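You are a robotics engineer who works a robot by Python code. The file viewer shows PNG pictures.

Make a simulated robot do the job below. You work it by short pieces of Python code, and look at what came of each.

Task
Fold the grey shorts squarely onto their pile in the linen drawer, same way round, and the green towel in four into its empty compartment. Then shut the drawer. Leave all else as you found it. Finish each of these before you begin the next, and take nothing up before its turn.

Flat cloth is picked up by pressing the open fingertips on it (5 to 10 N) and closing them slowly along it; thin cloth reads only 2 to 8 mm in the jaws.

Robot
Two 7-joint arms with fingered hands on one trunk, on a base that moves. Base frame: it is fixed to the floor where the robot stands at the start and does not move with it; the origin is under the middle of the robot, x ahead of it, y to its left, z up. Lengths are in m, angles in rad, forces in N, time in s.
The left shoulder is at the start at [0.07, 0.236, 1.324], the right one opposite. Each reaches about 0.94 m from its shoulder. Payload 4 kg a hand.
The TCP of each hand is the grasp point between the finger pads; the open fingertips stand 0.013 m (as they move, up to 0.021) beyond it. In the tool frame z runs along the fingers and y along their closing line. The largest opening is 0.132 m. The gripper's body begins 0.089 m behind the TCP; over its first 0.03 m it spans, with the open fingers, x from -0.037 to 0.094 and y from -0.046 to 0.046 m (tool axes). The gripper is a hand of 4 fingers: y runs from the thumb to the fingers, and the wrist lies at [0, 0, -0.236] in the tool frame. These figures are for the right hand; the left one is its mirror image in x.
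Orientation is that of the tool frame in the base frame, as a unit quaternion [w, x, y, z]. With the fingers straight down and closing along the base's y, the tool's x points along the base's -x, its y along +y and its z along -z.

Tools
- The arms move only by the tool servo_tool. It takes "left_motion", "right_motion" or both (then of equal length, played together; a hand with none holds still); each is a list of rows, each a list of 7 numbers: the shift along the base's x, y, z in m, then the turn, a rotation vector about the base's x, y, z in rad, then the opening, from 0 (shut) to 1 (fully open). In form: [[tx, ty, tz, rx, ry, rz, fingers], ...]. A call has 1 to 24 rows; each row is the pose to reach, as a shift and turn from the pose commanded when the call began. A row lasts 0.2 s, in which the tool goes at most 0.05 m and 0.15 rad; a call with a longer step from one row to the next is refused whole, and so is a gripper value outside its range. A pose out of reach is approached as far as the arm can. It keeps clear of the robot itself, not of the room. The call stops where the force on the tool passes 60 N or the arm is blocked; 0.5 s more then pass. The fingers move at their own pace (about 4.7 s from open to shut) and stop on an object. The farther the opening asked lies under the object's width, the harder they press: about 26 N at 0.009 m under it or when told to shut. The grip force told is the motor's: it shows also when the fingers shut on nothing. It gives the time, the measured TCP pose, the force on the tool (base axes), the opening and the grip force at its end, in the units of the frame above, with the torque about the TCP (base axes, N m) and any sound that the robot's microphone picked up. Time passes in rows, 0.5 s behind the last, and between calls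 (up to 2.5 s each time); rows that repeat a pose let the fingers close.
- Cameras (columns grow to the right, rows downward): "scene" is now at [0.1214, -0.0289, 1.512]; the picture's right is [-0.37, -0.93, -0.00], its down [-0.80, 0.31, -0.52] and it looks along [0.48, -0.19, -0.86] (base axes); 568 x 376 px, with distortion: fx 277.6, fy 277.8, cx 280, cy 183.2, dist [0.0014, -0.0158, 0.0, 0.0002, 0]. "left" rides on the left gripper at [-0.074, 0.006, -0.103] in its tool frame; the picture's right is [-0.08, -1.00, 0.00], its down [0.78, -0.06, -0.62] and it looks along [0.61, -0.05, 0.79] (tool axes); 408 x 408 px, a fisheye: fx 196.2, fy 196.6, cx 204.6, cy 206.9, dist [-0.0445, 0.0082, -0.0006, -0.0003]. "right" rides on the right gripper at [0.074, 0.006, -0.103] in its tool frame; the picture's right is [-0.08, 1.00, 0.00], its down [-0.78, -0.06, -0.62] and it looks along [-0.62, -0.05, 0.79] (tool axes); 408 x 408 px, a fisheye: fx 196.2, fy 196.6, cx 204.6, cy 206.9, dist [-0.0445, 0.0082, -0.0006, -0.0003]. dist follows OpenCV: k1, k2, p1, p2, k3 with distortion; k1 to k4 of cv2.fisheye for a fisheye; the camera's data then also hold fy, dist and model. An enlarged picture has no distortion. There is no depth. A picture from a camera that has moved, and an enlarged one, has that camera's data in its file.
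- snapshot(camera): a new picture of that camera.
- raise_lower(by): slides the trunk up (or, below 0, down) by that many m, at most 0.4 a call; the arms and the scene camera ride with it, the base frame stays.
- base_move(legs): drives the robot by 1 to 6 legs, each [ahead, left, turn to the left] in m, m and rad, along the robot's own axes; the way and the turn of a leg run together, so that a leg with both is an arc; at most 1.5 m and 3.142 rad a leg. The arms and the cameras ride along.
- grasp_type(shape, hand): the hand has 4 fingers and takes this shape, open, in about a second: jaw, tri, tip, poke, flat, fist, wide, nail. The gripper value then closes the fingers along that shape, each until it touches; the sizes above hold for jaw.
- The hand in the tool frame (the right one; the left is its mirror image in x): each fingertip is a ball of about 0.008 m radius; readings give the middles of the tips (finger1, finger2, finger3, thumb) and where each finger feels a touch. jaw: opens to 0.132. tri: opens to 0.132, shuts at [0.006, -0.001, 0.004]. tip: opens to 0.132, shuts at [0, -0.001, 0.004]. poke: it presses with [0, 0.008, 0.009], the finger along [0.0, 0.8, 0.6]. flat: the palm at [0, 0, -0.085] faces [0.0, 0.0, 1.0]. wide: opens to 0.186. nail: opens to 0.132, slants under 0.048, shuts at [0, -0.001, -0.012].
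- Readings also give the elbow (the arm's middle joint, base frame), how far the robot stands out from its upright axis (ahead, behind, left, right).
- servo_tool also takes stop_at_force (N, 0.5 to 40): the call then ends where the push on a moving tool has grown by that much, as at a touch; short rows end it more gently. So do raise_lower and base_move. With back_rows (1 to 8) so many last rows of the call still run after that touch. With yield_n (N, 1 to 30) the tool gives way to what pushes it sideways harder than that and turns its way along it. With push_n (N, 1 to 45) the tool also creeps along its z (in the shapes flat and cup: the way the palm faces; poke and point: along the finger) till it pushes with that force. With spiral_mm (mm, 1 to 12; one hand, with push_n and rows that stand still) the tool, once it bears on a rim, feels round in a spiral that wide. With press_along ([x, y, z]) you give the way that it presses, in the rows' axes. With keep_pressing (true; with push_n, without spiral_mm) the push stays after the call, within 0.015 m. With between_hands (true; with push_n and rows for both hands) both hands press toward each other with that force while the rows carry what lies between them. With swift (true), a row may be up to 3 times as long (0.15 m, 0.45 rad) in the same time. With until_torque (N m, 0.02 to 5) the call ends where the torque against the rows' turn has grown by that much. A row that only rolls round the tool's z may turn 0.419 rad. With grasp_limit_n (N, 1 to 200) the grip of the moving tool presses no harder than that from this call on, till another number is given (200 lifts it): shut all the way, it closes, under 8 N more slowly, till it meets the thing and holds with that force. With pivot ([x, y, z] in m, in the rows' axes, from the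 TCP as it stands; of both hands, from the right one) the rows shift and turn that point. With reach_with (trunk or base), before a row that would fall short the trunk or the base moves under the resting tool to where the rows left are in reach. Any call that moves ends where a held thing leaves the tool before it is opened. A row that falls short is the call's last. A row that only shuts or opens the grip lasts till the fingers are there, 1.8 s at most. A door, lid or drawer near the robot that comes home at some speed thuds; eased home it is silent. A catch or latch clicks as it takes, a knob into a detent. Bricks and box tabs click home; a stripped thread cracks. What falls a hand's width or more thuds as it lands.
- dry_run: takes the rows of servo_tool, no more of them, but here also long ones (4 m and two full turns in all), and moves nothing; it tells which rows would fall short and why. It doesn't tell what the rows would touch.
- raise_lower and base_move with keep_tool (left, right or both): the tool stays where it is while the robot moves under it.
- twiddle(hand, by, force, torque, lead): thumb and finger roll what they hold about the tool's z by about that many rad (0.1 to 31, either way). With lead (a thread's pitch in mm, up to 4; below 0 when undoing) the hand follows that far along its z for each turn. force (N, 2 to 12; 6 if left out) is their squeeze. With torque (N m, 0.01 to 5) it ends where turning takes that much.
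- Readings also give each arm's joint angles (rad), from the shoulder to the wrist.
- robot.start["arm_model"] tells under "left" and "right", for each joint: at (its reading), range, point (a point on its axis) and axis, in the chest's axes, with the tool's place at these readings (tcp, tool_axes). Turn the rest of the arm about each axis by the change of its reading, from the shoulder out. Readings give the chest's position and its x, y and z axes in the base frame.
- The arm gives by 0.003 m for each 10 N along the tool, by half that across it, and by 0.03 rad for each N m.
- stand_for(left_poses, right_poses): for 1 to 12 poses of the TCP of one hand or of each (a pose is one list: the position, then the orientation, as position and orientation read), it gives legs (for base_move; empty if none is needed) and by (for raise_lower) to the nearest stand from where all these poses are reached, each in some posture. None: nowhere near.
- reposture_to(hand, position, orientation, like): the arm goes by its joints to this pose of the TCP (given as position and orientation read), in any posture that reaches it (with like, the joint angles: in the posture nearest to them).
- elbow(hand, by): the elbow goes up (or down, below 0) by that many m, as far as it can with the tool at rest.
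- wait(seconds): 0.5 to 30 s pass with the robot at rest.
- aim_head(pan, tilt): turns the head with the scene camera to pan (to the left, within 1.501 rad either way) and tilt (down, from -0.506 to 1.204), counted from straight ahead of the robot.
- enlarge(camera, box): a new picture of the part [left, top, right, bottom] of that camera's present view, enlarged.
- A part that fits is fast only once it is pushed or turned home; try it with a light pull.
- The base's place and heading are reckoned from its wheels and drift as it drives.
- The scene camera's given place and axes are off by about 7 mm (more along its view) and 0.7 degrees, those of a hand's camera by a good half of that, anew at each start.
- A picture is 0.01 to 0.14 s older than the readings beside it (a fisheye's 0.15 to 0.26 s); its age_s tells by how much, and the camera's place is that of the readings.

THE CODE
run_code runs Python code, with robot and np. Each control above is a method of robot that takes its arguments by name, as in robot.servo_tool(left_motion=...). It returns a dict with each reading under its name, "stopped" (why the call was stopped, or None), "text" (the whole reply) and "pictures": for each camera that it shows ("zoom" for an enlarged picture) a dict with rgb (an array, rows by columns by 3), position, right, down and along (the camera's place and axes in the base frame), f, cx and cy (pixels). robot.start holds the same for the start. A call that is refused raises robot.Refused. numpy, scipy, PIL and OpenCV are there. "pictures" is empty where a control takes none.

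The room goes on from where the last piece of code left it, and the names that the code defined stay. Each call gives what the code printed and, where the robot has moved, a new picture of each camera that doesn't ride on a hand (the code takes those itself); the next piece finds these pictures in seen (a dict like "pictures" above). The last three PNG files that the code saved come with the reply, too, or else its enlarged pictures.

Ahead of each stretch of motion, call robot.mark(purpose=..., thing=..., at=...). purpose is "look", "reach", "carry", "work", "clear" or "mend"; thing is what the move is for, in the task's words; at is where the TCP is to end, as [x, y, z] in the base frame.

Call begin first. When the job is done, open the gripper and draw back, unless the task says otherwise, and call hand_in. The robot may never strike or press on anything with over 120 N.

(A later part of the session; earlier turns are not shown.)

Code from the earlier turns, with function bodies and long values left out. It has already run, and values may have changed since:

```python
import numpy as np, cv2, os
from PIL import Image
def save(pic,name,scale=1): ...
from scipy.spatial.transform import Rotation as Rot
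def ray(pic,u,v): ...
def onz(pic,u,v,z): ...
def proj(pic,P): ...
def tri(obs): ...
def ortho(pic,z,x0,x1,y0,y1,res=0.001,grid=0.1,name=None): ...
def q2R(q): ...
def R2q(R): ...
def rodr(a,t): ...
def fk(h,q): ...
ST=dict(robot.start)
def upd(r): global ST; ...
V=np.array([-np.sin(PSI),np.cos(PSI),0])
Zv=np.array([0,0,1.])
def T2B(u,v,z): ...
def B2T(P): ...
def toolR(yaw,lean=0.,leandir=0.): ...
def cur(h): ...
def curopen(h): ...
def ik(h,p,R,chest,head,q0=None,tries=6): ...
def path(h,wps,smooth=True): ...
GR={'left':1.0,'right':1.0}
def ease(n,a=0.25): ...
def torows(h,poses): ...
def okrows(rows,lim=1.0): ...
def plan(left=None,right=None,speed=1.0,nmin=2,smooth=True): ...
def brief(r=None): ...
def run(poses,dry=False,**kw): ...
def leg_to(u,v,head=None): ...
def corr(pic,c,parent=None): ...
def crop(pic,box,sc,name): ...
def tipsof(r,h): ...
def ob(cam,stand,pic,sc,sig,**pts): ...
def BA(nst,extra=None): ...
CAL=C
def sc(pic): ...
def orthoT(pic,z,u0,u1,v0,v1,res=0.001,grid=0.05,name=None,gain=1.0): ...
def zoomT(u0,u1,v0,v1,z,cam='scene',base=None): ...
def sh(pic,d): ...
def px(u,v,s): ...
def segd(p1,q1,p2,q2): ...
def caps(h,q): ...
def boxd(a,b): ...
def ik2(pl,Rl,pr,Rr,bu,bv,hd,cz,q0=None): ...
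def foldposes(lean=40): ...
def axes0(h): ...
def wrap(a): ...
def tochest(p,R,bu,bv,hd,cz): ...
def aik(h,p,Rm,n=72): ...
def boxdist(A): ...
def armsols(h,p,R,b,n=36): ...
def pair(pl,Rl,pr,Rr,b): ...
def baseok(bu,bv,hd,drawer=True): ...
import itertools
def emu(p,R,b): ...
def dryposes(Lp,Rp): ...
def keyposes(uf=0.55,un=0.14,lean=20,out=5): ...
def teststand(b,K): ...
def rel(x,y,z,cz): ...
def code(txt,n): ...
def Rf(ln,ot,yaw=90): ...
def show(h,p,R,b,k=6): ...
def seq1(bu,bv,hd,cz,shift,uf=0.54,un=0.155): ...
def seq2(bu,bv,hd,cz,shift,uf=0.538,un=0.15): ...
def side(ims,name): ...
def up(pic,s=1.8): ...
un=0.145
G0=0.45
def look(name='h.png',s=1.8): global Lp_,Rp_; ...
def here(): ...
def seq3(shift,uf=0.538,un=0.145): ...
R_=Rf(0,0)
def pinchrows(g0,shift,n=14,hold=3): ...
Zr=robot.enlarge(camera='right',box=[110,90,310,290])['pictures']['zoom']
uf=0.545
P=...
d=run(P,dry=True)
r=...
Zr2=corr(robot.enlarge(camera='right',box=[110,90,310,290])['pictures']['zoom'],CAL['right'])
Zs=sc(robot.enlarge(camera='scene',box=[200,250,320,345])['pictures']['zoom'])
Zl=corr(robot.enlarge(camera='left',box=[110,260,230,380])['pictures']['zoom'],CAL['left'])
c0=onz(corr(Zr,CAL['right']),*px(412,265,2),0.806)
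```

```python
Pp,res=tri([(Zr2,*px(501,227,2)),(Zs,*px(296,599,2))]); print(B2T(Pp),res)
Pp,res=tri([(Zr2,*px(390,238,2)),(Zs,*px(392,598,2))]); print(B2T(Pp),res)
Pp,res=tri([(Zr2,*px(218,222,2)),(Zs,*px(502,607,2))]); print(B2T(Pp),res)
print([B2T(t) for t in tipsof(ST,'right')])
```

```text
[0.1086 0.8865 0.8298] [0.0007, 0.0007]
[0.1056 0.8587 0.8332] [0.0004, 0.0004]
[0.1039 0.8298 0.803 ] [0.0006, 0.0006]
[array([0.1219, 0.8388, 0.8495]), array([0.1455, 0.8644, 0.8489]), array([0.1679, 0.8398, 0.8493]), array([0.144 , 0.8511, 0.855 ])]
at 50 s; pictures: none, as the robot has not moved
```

```python
def upd(r):
    global ST
    ST={k:v for k,v in r.items() if k!='pictures'}; return r
uf=0.543
r=run({'left':[(T2B(uf,0.786,0.824),R_,G0)]+[(T2B(uf,0.785,0.820),R_,G0)]*5},push_n=7); brief(r)
robot.mark(purpose='work',thing='grey shorts, left corner of the waistband',at=list(T2B(uf,0.76,0.815)))
if r['left_wrist_force'][2]>4:
    r=upd(robot.servo_tool(left_motion=pinchrows(G0,-0.025*V),push_n=7)); GR['left']=0.0; brief(r)
look(); print(ST['left_fingertips'])
Zl=corr(robot.enlarge(camera='left',box=[110,90,310,290])['pictures']['zoom'],CAL['left']); save(Zl,'z1.png',2)
```

```text
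t 52.2 stopped: None base [0.558, 0.5773, -0.223] chest z 1.3489
  left T [0.5434 0.7846 0.8123] F [-1.0, 0.1, 8.0] w 0.0581 gf 0.1 q [0.698, -0.215, -0.229, 0.766, 0.204, -1.489, 1.77] elb [0.21 0.91 1.11]
  right T [0.1449 0.8465 0.8518] F [0.4, -0.1, 0.0] w 0.0 gf 26.2 q [1.124, 0.239, -1.904, 2.049, -0.923, -0.604, 1.484] elb [0.24 0.46 1.19]
  > left joints allow a turn about the tool's z of: [5.934, -0.873]
t 55.9 stopped: None base [0.558, 0.5773, -0.223] chest z 1.3488
  left T [0.544  0.7602 0.8107] F [-1.0, 1.7, 7.5] w 0.011 gf 25.7 q [0.747, -0.257, -0.232, 0.665, 0.213, -1.442, 1.792] elb [0.22 0.89 1.12]
  right T [0.1451 0.8465 0.8519] F [0.5, 0.1, -0.3] w 0.0 gf 25.7 q [1.124, 0.239, -1.902, 2.051, -0.923, -0.606, 1.484] elb [0.24 0.46 1.19]
  > left joints allow a turn about the tool's z of: [5.76, -0.349]
[[-0.0231, 0.0082, 0.0032], [0.0004, 0.016, 0.0046], [0.0232, 0.0086, 0.002], [-0.0006, -0.0043, -0.0015]]
at 56 s; pictures: scene, h.png, z1.png
```

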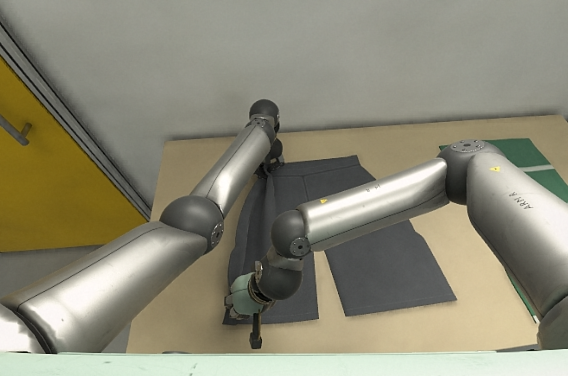

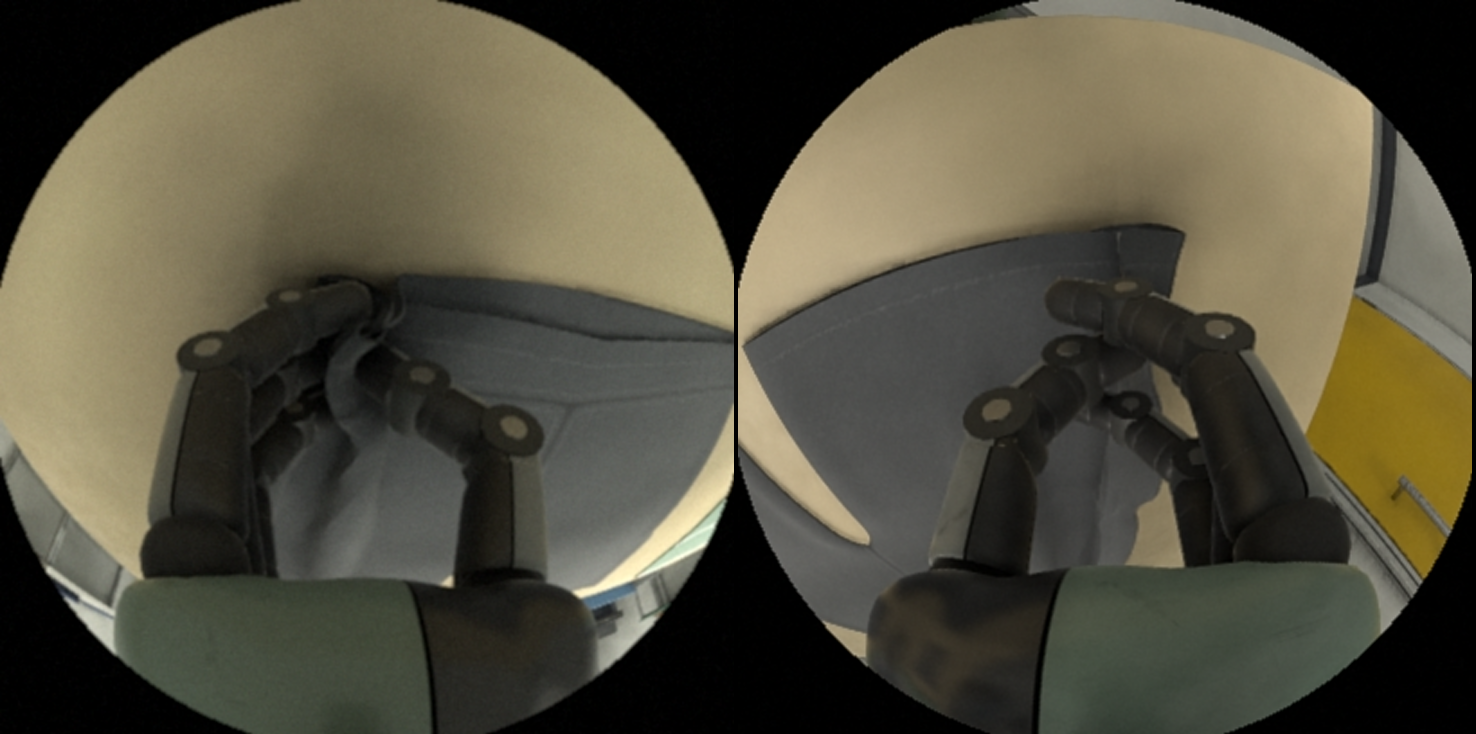

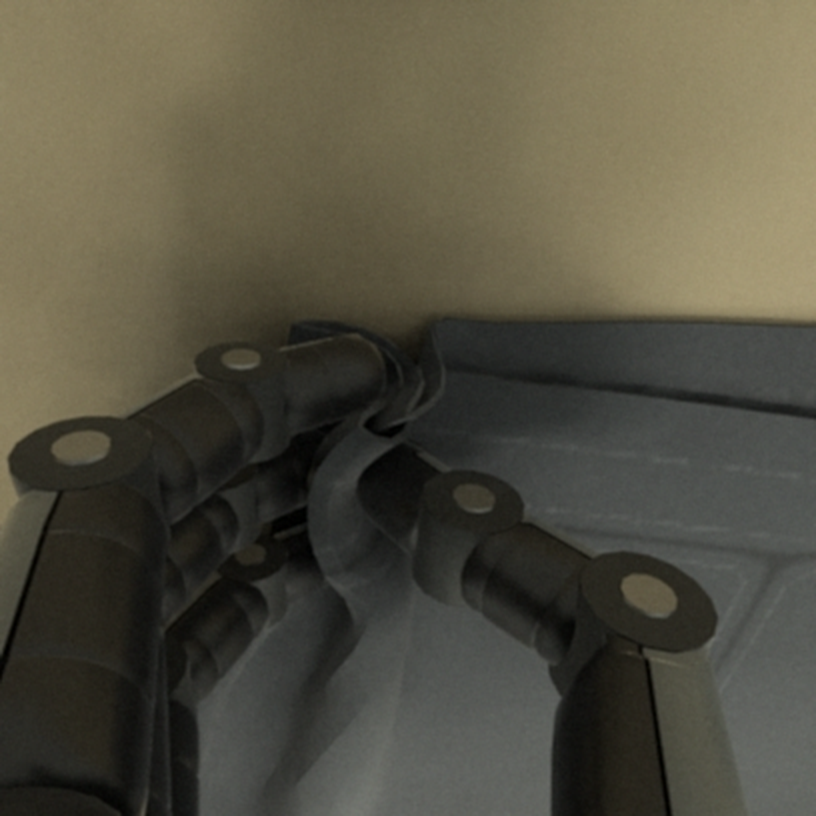

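```python
Zr2=corr(robot.enlarge(camera='right',box=[110,90,310,290])['pictures']['zoom'],CAL['right']); save(Zr2,'z1.png',2)
Zs=sc(robot.enlarge(camera='scene',box=[200,250,320,345])['pictures']['zoom']); save(Zs,'z2.png',2)
S5=sc(robot.snapshot(camera='scene')['pictures']['scene'])
orthoT(S5,0.805,0.0,0.7,0.25,1.05,res=0.0008,name='o.png');
print(ST['right_fingertips'])
```

```text
[[0.0232, -0.0121, -0.0015], [-0.0002, 0.0174, 0.0103], [-0.0232, -0.0124, -0.0004], [0.0012, 0.0047, 0.0011]]
at 56 s; pictures: z1.png, z2.png, o.png
```

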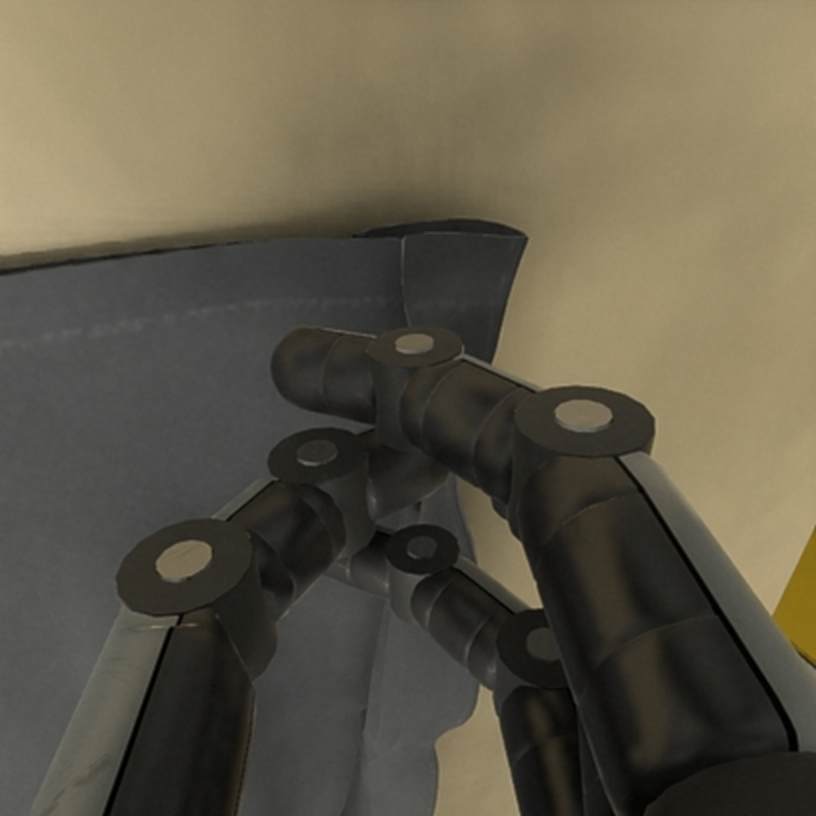

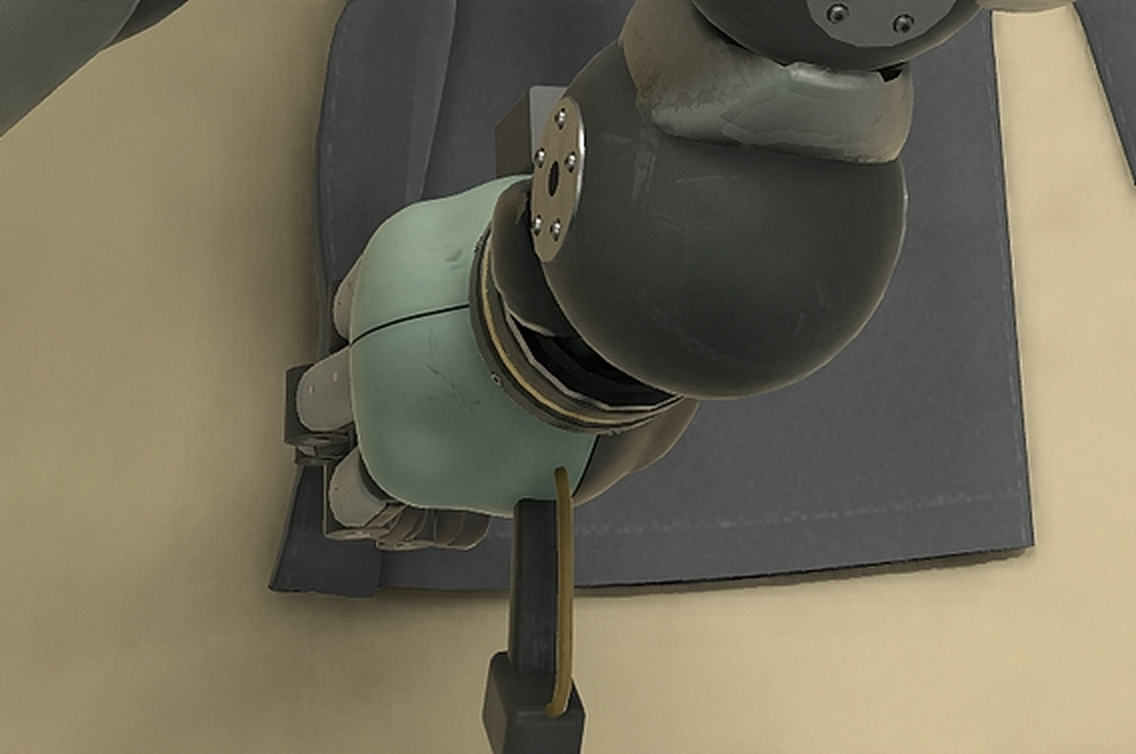

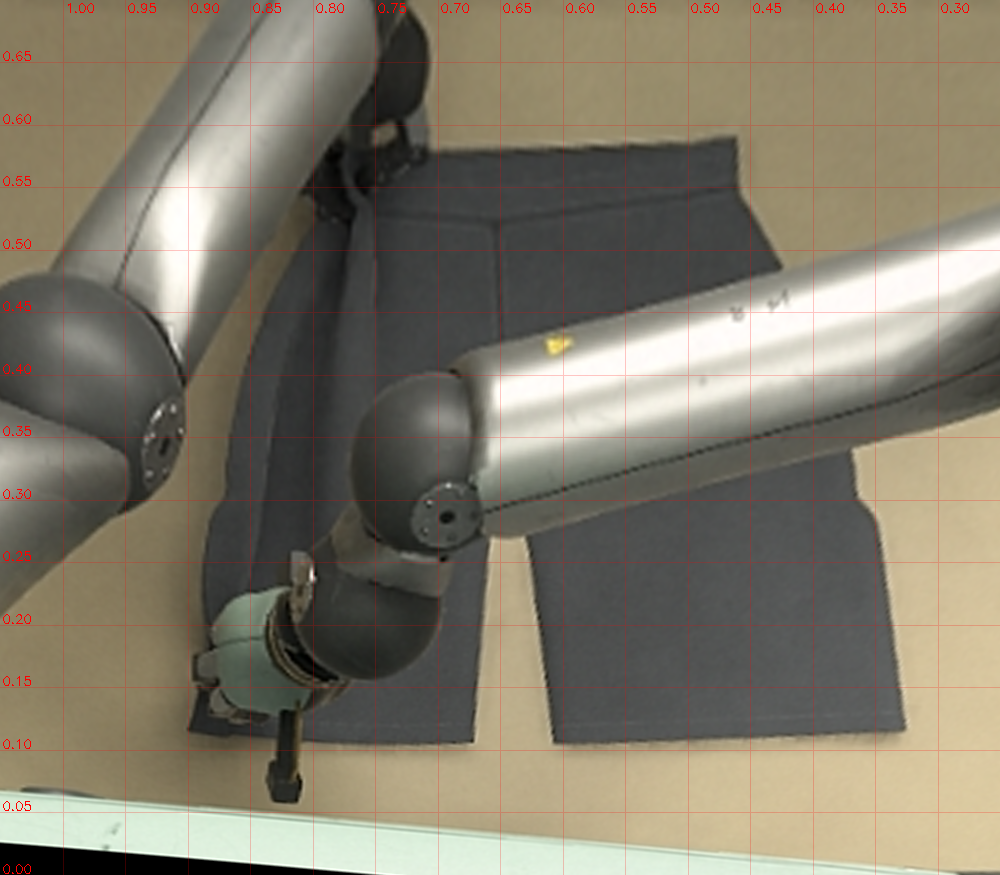

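```python
for a,b in [((528,237),(269,588)),((402,237),(380,585)),((437,735),(0,0))][:2]:
    Pp,res=tri([(Zr2,*px(*a,2)),(Zs,*px(*b,2))]); print(B2T(Pp),res)
print([B2T(t) for t in tipsof(ST,'right')])
Zr3=corr(robot.enlarge(camera='right',box=[185,160,265,240])['pictures']['zoom'],CAL['right'])
Image.fromarray(np.clip(up(Zr3,2).astype(float)*2.0,0,255).astype(np.uint8)).save('z1.png')
```

```text
[0.1118 0.8945 0.8291] [0.001, 0.001]
[0.1085 0.8637 0.8269] [0.0007, 0.0007]
[array([0.1219, 0.8348, 0.8488]), array([0.1453, 0.8665, 0.8489]), array([0.1683, 0.8349, 0.8476]), array([0.1439, 0.8513, 0.8526])]
at 56 s; pictures: z1.png
```

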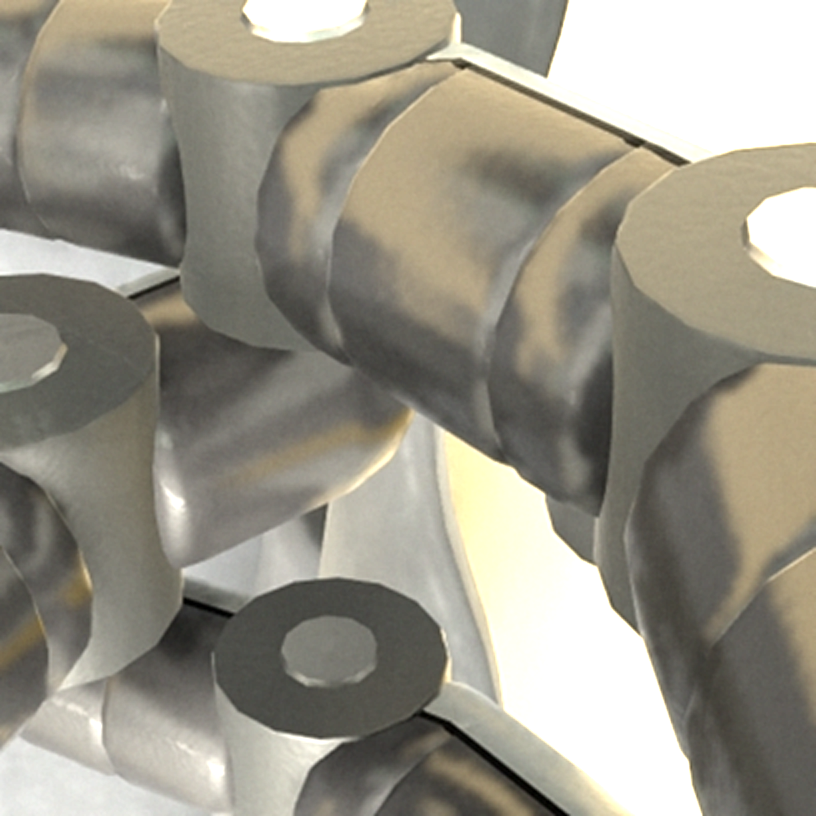

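```python
E1=[(T2B(0.545,0.66,0.89),Rf(15,12),T2B(0.145,0.63,0.97),Rf(40,0)),
    (T2B(0.547,0.59,0.87),Rf(30,12),T2B(0.147,0.51,0.92),Rf(45,0)),
    (T2B(0.548,0.535,0.845),Rf(45,10),T2B(0.15,0.405,0.845),Rf(48,0)),
    (T2B(0.548,0.44,0.845),Rf(35,10),T2B(0.15,0.30,0.845),Rf(35,0))]
res=[]
for hd,bu,bv in itertools.product((-35,-27,-20,-12,-5),(-0.14,-0.11,-0.08,-0.05),(0.46,0.49,0.52,0.55,0.58,0.62)):
    if not baseok(bu,bv,hd): continue
    res.append((hd,bu,bv,np.round([pair(*k,(bu,bv,hd,1.349))[0] for k in E1],2)))
for r_ in sorted(res,key=lambda r:-r[3].min())[:8]: print(r_)
print(pair(*E1[0],here()))
```

```text
(-27, -0.14, 0.46, array([0.21, 0.2 , 0.25, 0.35]))
(-20, -0.14, 0.46, array([0.24, 0.2 , 0.3 , 0.36]))
(-27, -0.14, 0.49, array([0.31, 0.17, 0.24, 0.33]))
(-27, -0.14, 0.52, array([0.25, 0.16, 0.28, 0.36]))
(-20, -0.11, 0.46, array([0.23, 0.15, 0.24, 0.35]))
(-20, -0.08, 0.52, array([0.19, 0.15, 0.2 , 0.26]))
(-20, -0.11, 0.49, array([0.25, 0.14, 0.27, 0.31]))
(-12, -0.08, 0.49, array([0.2 , 0.14, 0.21, 0.14]))
(-1, None, None)
at 56 s; pictures: none, as the robot has not moved
```

```python
def seq4(b2,vf=0.725,vn=0.66):
    b1=here(); b2=(*b2,b1[3]); bm=tuple((np.array(b1)+np.array(b2))/2)
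    A=((0.544,vf,0.885),Rf(8,10),(0.145,vn,0.965),Rf(40,0))
    S=[(b1,(0.544,0.755,0.845),Rf(2,4),(0.145,0.79,0.90),Rf(30,0)),(b1,*A),(bm,*A),(b2,*A),
       (b2,(0.547,0.61,0.88),Rf(28,10),(0.147,0.52,0.925),Rf(45,0)),
       (b2,(0.548,0.54,0.845),Rf(45,8),(0.15,0.41,0.845),Rf(48,0)),
       (b2,(0.548,0.44,0.845),Rf(35,8),(0.15,0.30,0.845),Rf(35,0))]
    Lp=[emu(T2B(*s[1]),s[2],s[0]) for s in S]; Rp=[emu(T2B(*s[3]),s[4],s[0]) for s in S]
    print(b2,[float(round(pair(T2B(*s[1]),s[2],T2B(*s[3]),s[4],s[0])[0],2)) for s in S])
    print(dryposes(Lp,Rp))
seq4((-0.13,0.51,-22)); seq4((-0.11,0.52,-15)); seq4((-0.11,0.50,-12))
```

```text
(-0.13, 0.51, -22, 1.3488) [0.23, 0.03, 0.23, 0.33, 0.14, 0.3, -1.0]
every row is in reach
(-0.11, 0.52, -15, 1.3488) [0.23, 0.03, 0.17, 0.33, 0.15, -1.0, -1.0]
left hand would fall short: row 7 (row 7: the arm is stretched; short by 0.066 m and 0.105 rad; the last pose is in reach with the trunk moved by -0.05 m; with reach_with the robot looks for a place from which the rows are in reach)
(-0.11, 0.5, -12, 1.3488) [0.23, 0.03, 0.17, 0.34, 0.17, -1.0, -1.0]
left hand would fall short: row 7 (row 7: the arm is stretched; short by 0.067 m and 0.105 rad; the last pose is in reach with the trunk moved by -0.05 m; with reach_with the robot looks for a place from which the rows are in reach)
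at 56 s; pictures: scene
```

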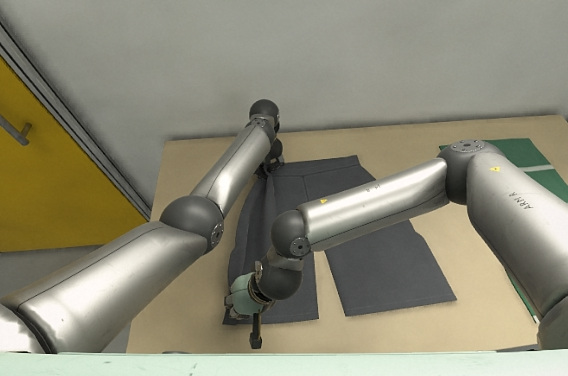

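```python
robot.mark(purpose='work',thing='grey shorts, left half onto the right',at=list(T2B(0.145,0.66,0.965)))
P=plan(left=[(T2B(0.544,0.754,0.835),Rf(2,3),0),(T2B(0.544,0.722,0.875),Rf(8,10),0)],
       right=[(T2B(0.145,0.785,0.905),Rf(30,0),0),(T2B(0.145,0.665,0.965),Rf(40,0),0)],speed=0.4)
r=run(P); brief(r); look(); print(ST['left_fingertips'],ST['right_fingertips'])
save(robot.snapshot(camera='scene')['pictures']['scene'],'s.png',2)
```

```text
t 59.2 stopped: stopped in row 14 (right hand): the held thing left the tool; the commanded pose is now the measured one base [0.558, 0.5773, -0.223] chest z 1.349
  left T [0.5427 0.7213 0.8718] F [-0.3, -0.2, -0.6] w 0.0042 gf 26.0 q [0.712, -0.241, -0.581, 0.897, 0.377, -1.566, 1.887] elb [0.2  0.89 1.11]
  right T [0.1455 0.6642 0.9652] F [0.0, 0.1, -0.4] w 0.0 gf 26.2 q [1.236, 1.218, -1.859, 2.477, -0.648, -0.154, 0.887] elb [0.05 0.21 1.29]
  > left joints allow a turn about the tool's z of: [6.283, -0.349]
  > right joints allow a turn about the tool's z of: [2.094, -3.84]
  > stopped in row 14 (right hand): the held thing left the tool; the commanded pose is now the measured one
[[-0.0233, 0.0037, 0.0033], [0.0, 0.0167, 0.005], [0.0234, 0.0029, 0.0024], [0.0, -0.0027, 0.0001]] [[0.0232, -0.0121, -0.0015], [0.0001, 0.0171, 0.0101], [-0.0232, -0.0124, -0.0004], [-0.0005, 0.0069, 0.0001]]
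at 61 s; pictures: scene, h.png, s.png
```

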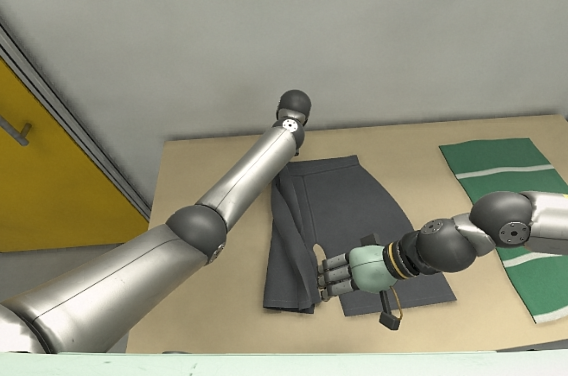

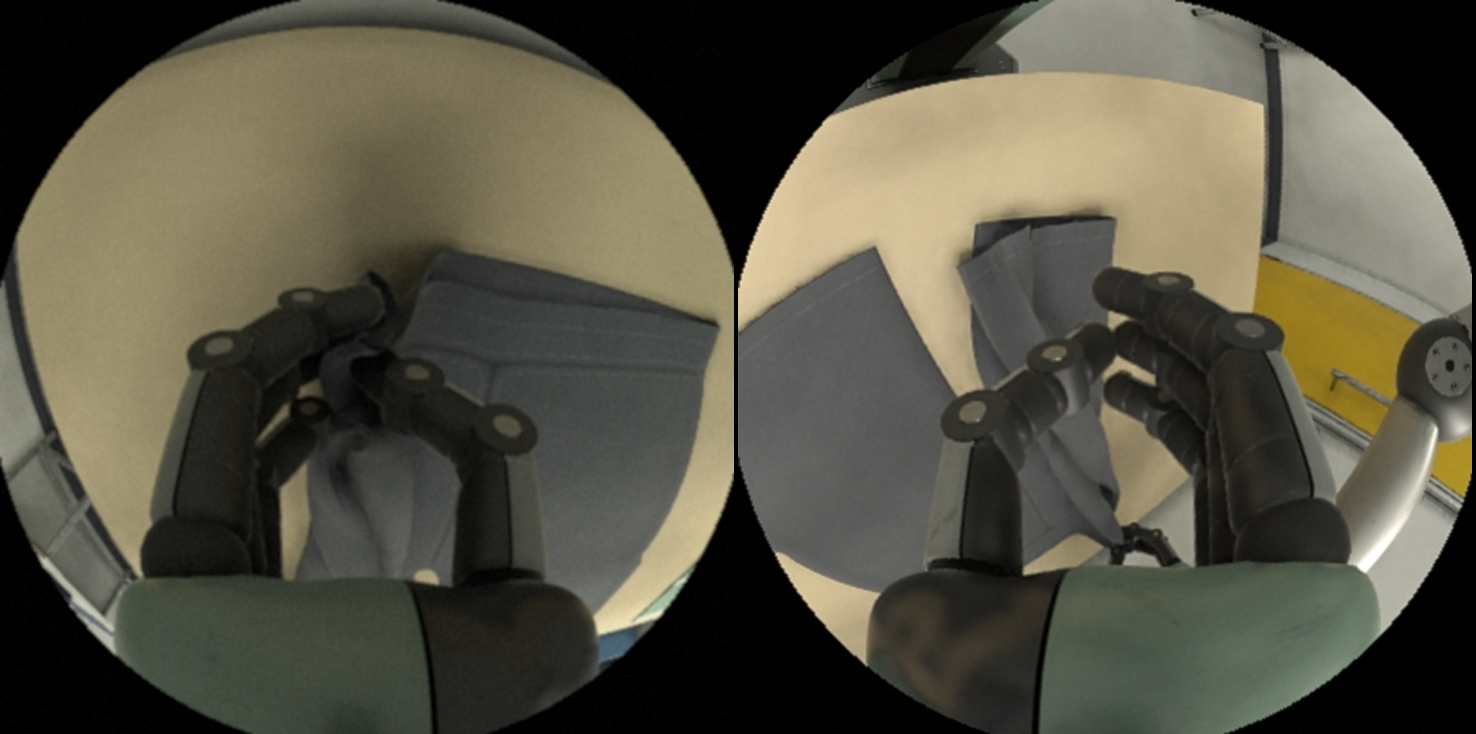

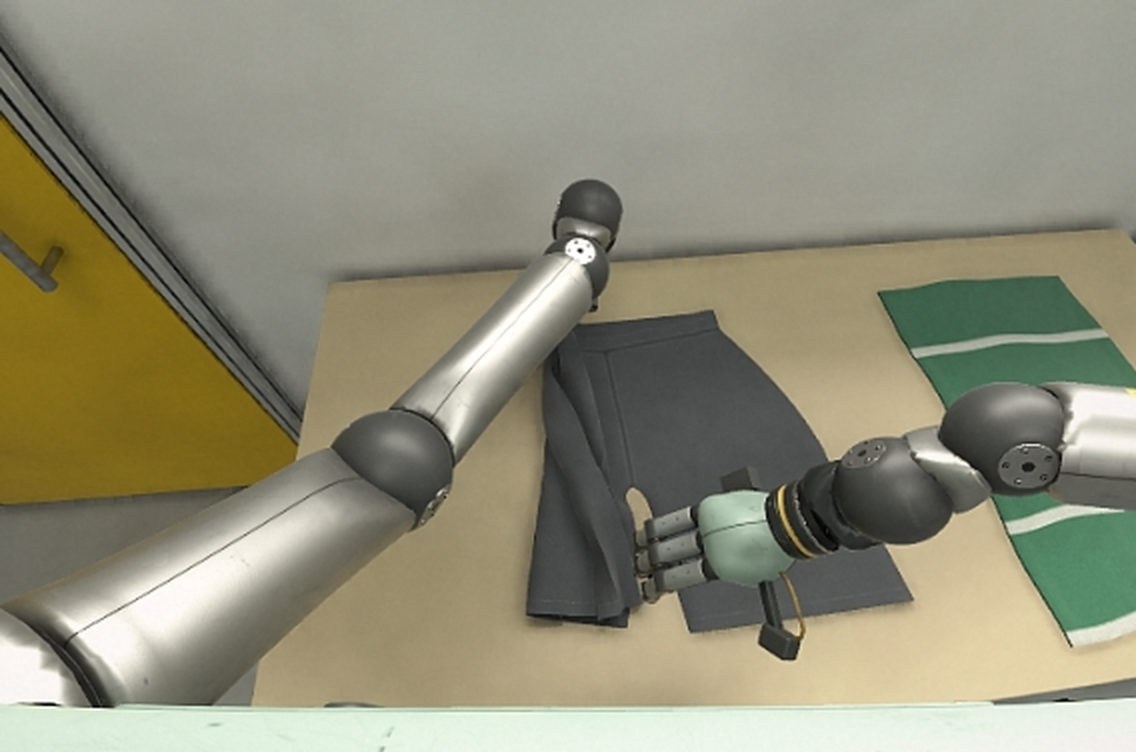

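```python
Zr2=corr(robot.enlarge(camera='right',box=[80,90,250,260])['pictures']['zoom'],CAL['right']); save(Zr2,'z1.png',2)
Zs=sc(robot.enlarge(camera='scene',box=[230,190,380,330])['pictures']['zoom']); save(Zs,'z2.png',2)
a=orthoT(Zr2,0.81,0.05,0.4,0.55,0.9,res=0.0005,gain=1.3); b=orthoT(Zs,0.81,0.05,0.4,0.55,0.9,res=0.0005,gain=1.5); side([a,b],'o.png')
```

```text
at 63 s; pictures: z1.png, z2.png, o.png
```

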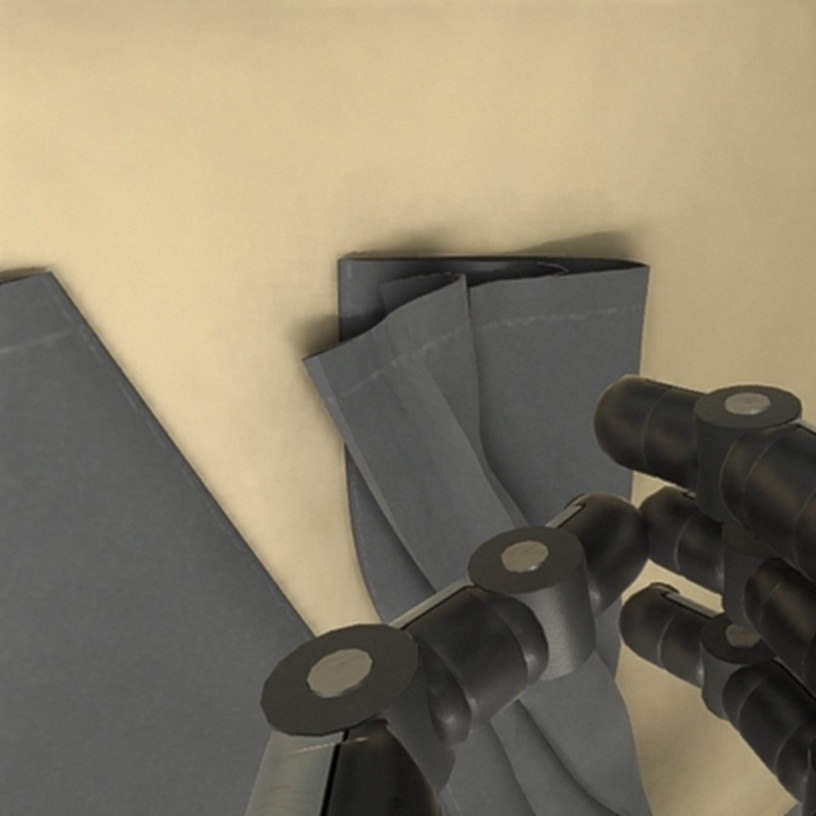

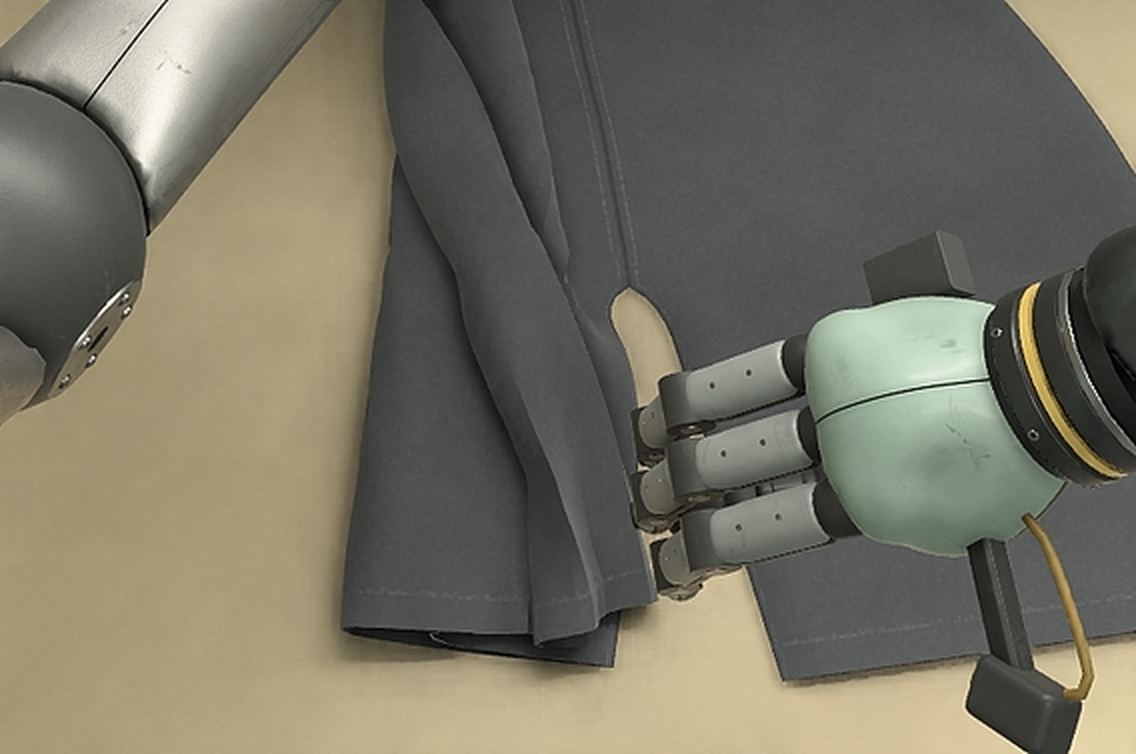

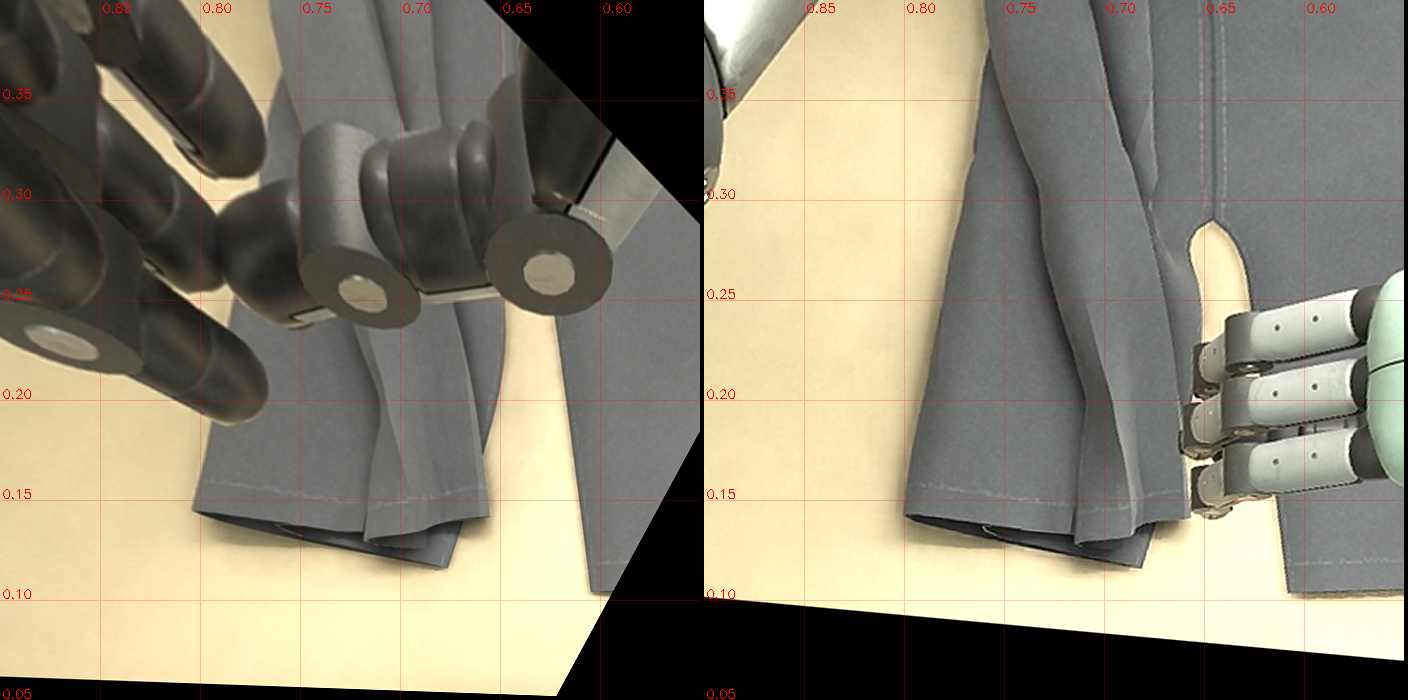

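```python
for nm,a,b in [('corner',(303,358),(657,601)),('pleat tip',(465,275),(536,646)),('crease',(387,317),(605,612)),('left fold',(649,266),(342,628)),('inner corner',(339,259),(613,666)),('inner fold',(568,268),(431,635)),('R leg',(50,271),(783,681)),('stitch pleat',(470,333),(530,605))]:
    Pp,res=tri([(Zr2,*px(*a,2)),(Zs,*px(*b,2))]); print(nm,B2T(Pp),res)
Zs2=sc(robot.enlarge(camera='scene',box=[258,275,333,325])['pictures']['zoom'])
Image.fromarray(np.clip(up(Zs2,2.3).astype(float)*1.7,0,255).astype(np.uint8)).save('z1.png')
Zr3=corr(robot.enlarge(camera='right',box=[115,105,215,205])['pictures']['zoom'],CAL['right'])
Image.fromarray(np.clip(up(Zr3,2.4).astype(float)*1.6,0,255).astype(np.uint8)).save('z2.png')
Zl=corr(robot.enlarge(camera='left',box=[130,130,290,330])['pictures']['zoom'],CAL['left'])
Image.fromarray(np.clip(up(Zl,2.2).astype(float)*1.9,0,255).astype(np.uint8)).save('z3.png')
```

```text
corner [0.1421 0.6567 0.8069] [0.0004, 0.0004]
pleat tip [0.1271 0.7146 0.8182] [0.0009, 0.0009]
crease [0.1354 0.6829 0.8199] [0.0016, 0.0016]
left fold [0.1426 0.7994 0.8156] [0.0008, 0.0008]
inner corner [0.1179 0.6801 0.8   ] [0.0002, 0.0002]
inner fold [0.1359 0.7603 0.8136] [0.0002, 0.0002]
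R leg [0.1056 0.605  0.7966] [0.0004, 0.0004]
stitch pleat [0.1462 0.7143 0.8135] [0.0022, 0.0022]
at 63 s; pictures: z1.png, z2.png, z3.png
```

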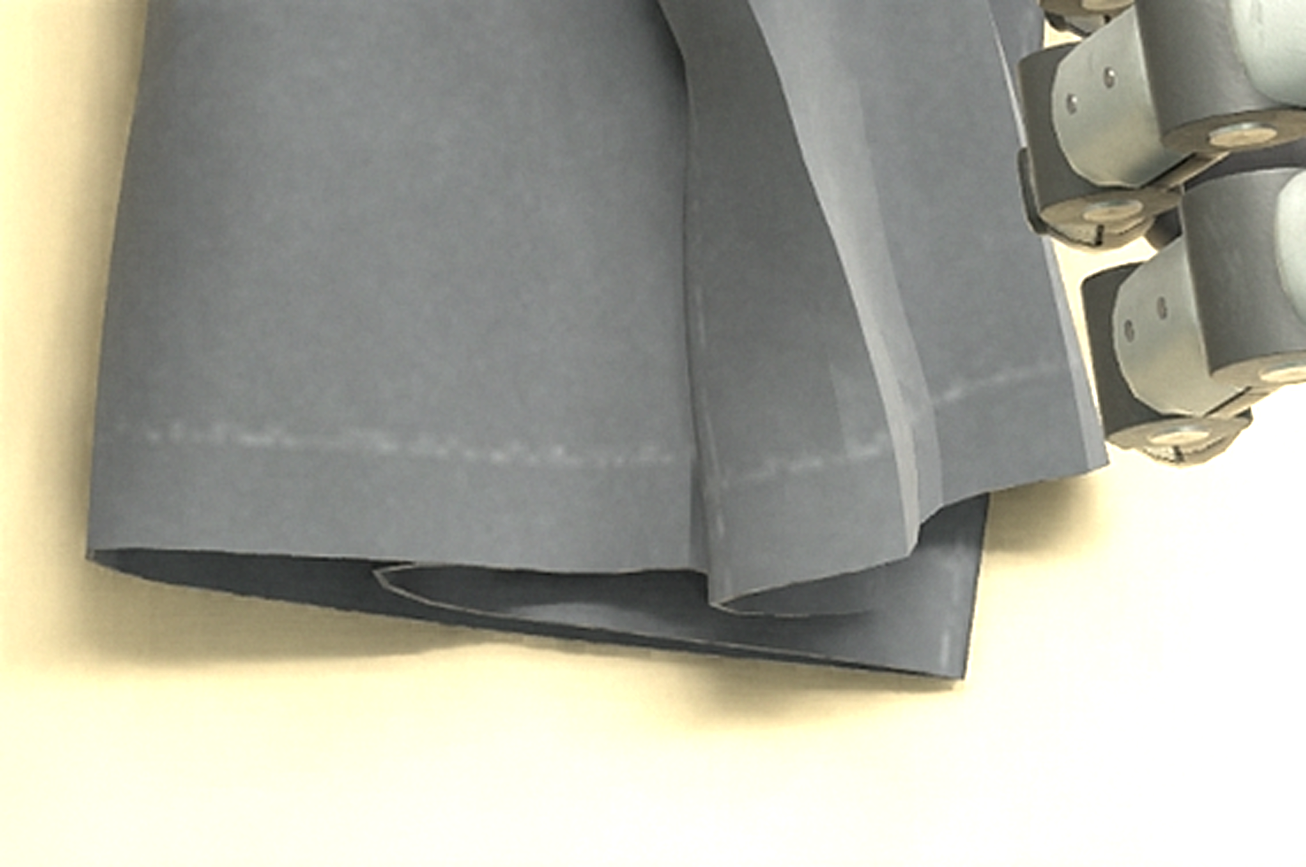

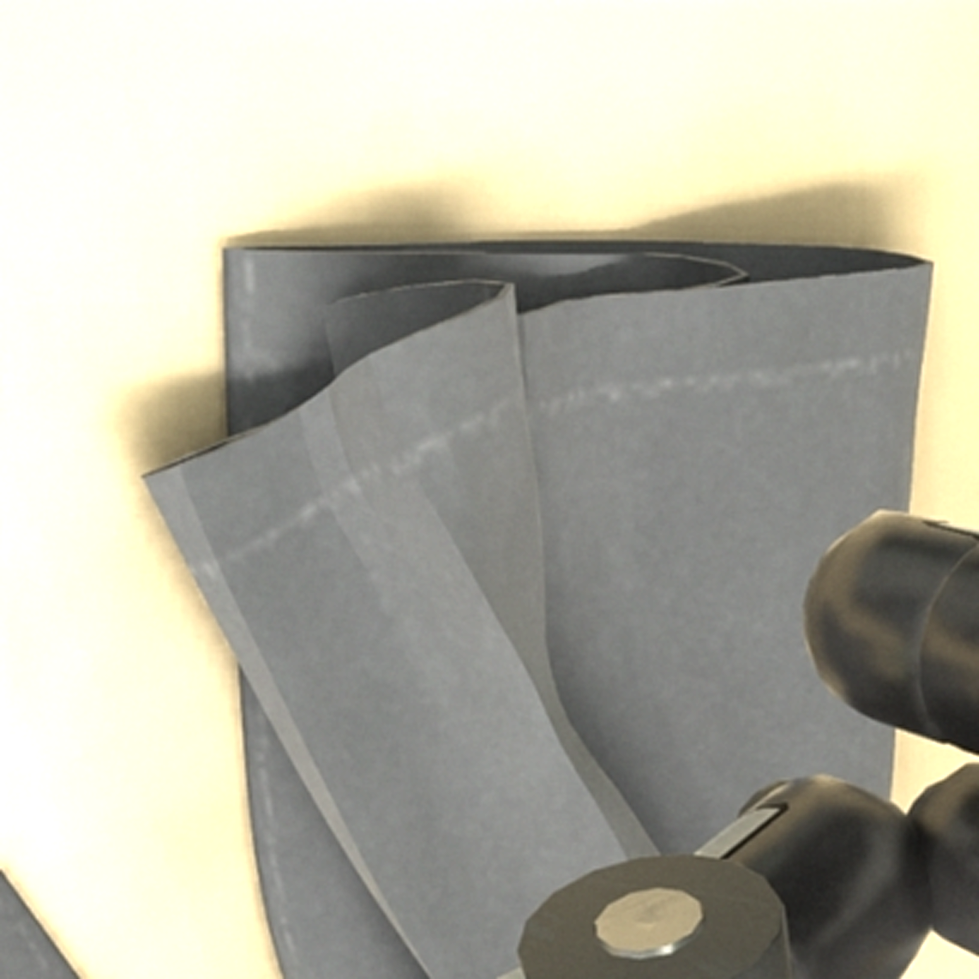

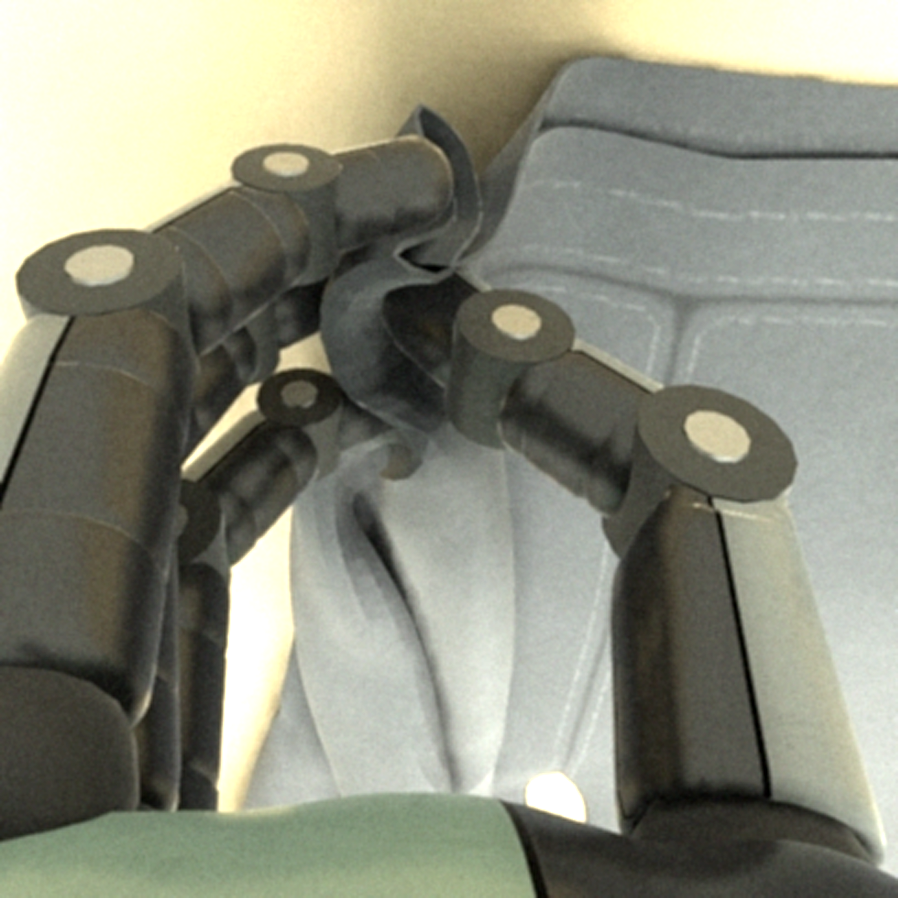

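```python
def tippose(Fc,Tc):
    """tool pose and opening that put the middle fingertip's centre at Fc and the thumb's at Tc"""
    Fc=np.array(Fc); Tc=np.array(Tc); d=Fc-Tc; L=np.linalg.norm(d); y=d/L
    z=-Zv-(-Zv@y)*y; z/=np.linalg.norm(z); x=np.cross(y,z)
    R=Rot.from_matrix(np.stack([x,y,z],1))*Rot.from_rotvec([-0.0008/L,0,0])
    p=(Fc+Tc)/2-R.apply([0,-0.0007,0.0045])
    return p,R,(L-0.0175)/0.132
uw=0.168
p,R,g=tippose(T2B(uw,0.738,0.835),T2B(uw,0.700,0.840))
print(B2T(p),g,B2T(p+R.apply([0,0.0183,0.0049])),B2T(p+R.apply([0,-0.0197,0.0041])))
P=plan(right=[(T2B(uw,0.70,0.90),Rf(15,0),g),(p,R,g)],speed=0.7)
d=run(P,dry=True)
if 'every row' in d['text']:
    robot.mark(purpose='mend',thing='grey shorts, flap of the left leg',at=list(p))
    r=run(P); brief(r)
look(); print([B2T(t) for t in tipsof(ST,'right')],ST['right_ft_torque'])
Zr3=corr(robot.enlarge(camera='right',box=[110,90,310,290])['pictures']['zoom'],CAL['right'])
def bright(pic,name,s=2,g=1.6): Image.fromarray(np.clip(up(pic,s).astype(float)*g,0,255).astype(np.uint8)).save(name)
bright(Zr3,'z1.png')
```

```text
[0.168  0.7202 0.8419] 0.15778436207177038 [0.168  0.7378 0.835 ] [0.168  0.7002 0.84  ]
10 rows; dry: every row is in reach
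right fingertips at the last pose, as now bent (base frame): [[0.806, 0.484, 0.838], [0.83, 0.486, 0.835], [0.852, 0.477, 0.838], [0.828, 0.473, 0.84]]
t 65.1 stopped: None base [0.558, 0.5773, -0.223] chest z 1.3485
  left T [0.5426 0.7216 0.8718] F [-0.7, 0.0, -0.6] w 0.0034 gf 25.8 q [0.71, -0.241, -0.585, 0.901, 0.379, -1.569, 1.888] elb [0.2  0.89 1.11]
  right T [0.1679 0.7214 0.8427] F [0.2, -0.3, 0.3] w 0.0198 gf 0.1 q [1.377, 0.047, -2.096, 2.014, -1.274, -0.375, 1.894] elb [0.27 0.52 1.27]
  > right joints allow a turn about the tool's z of: [1.047, -5.061]
[array([0.1446, 0.7386, 0.8361]), array([0.1683, 0.7379, 0.8347]), array([0.1913, 0.7383, 0.836 ]), array([0.1679, 0.701 , 0.8406])] [0.05, 0.04, -0.01]
at 65 s; pictures: scene, h.png, z1.png
```

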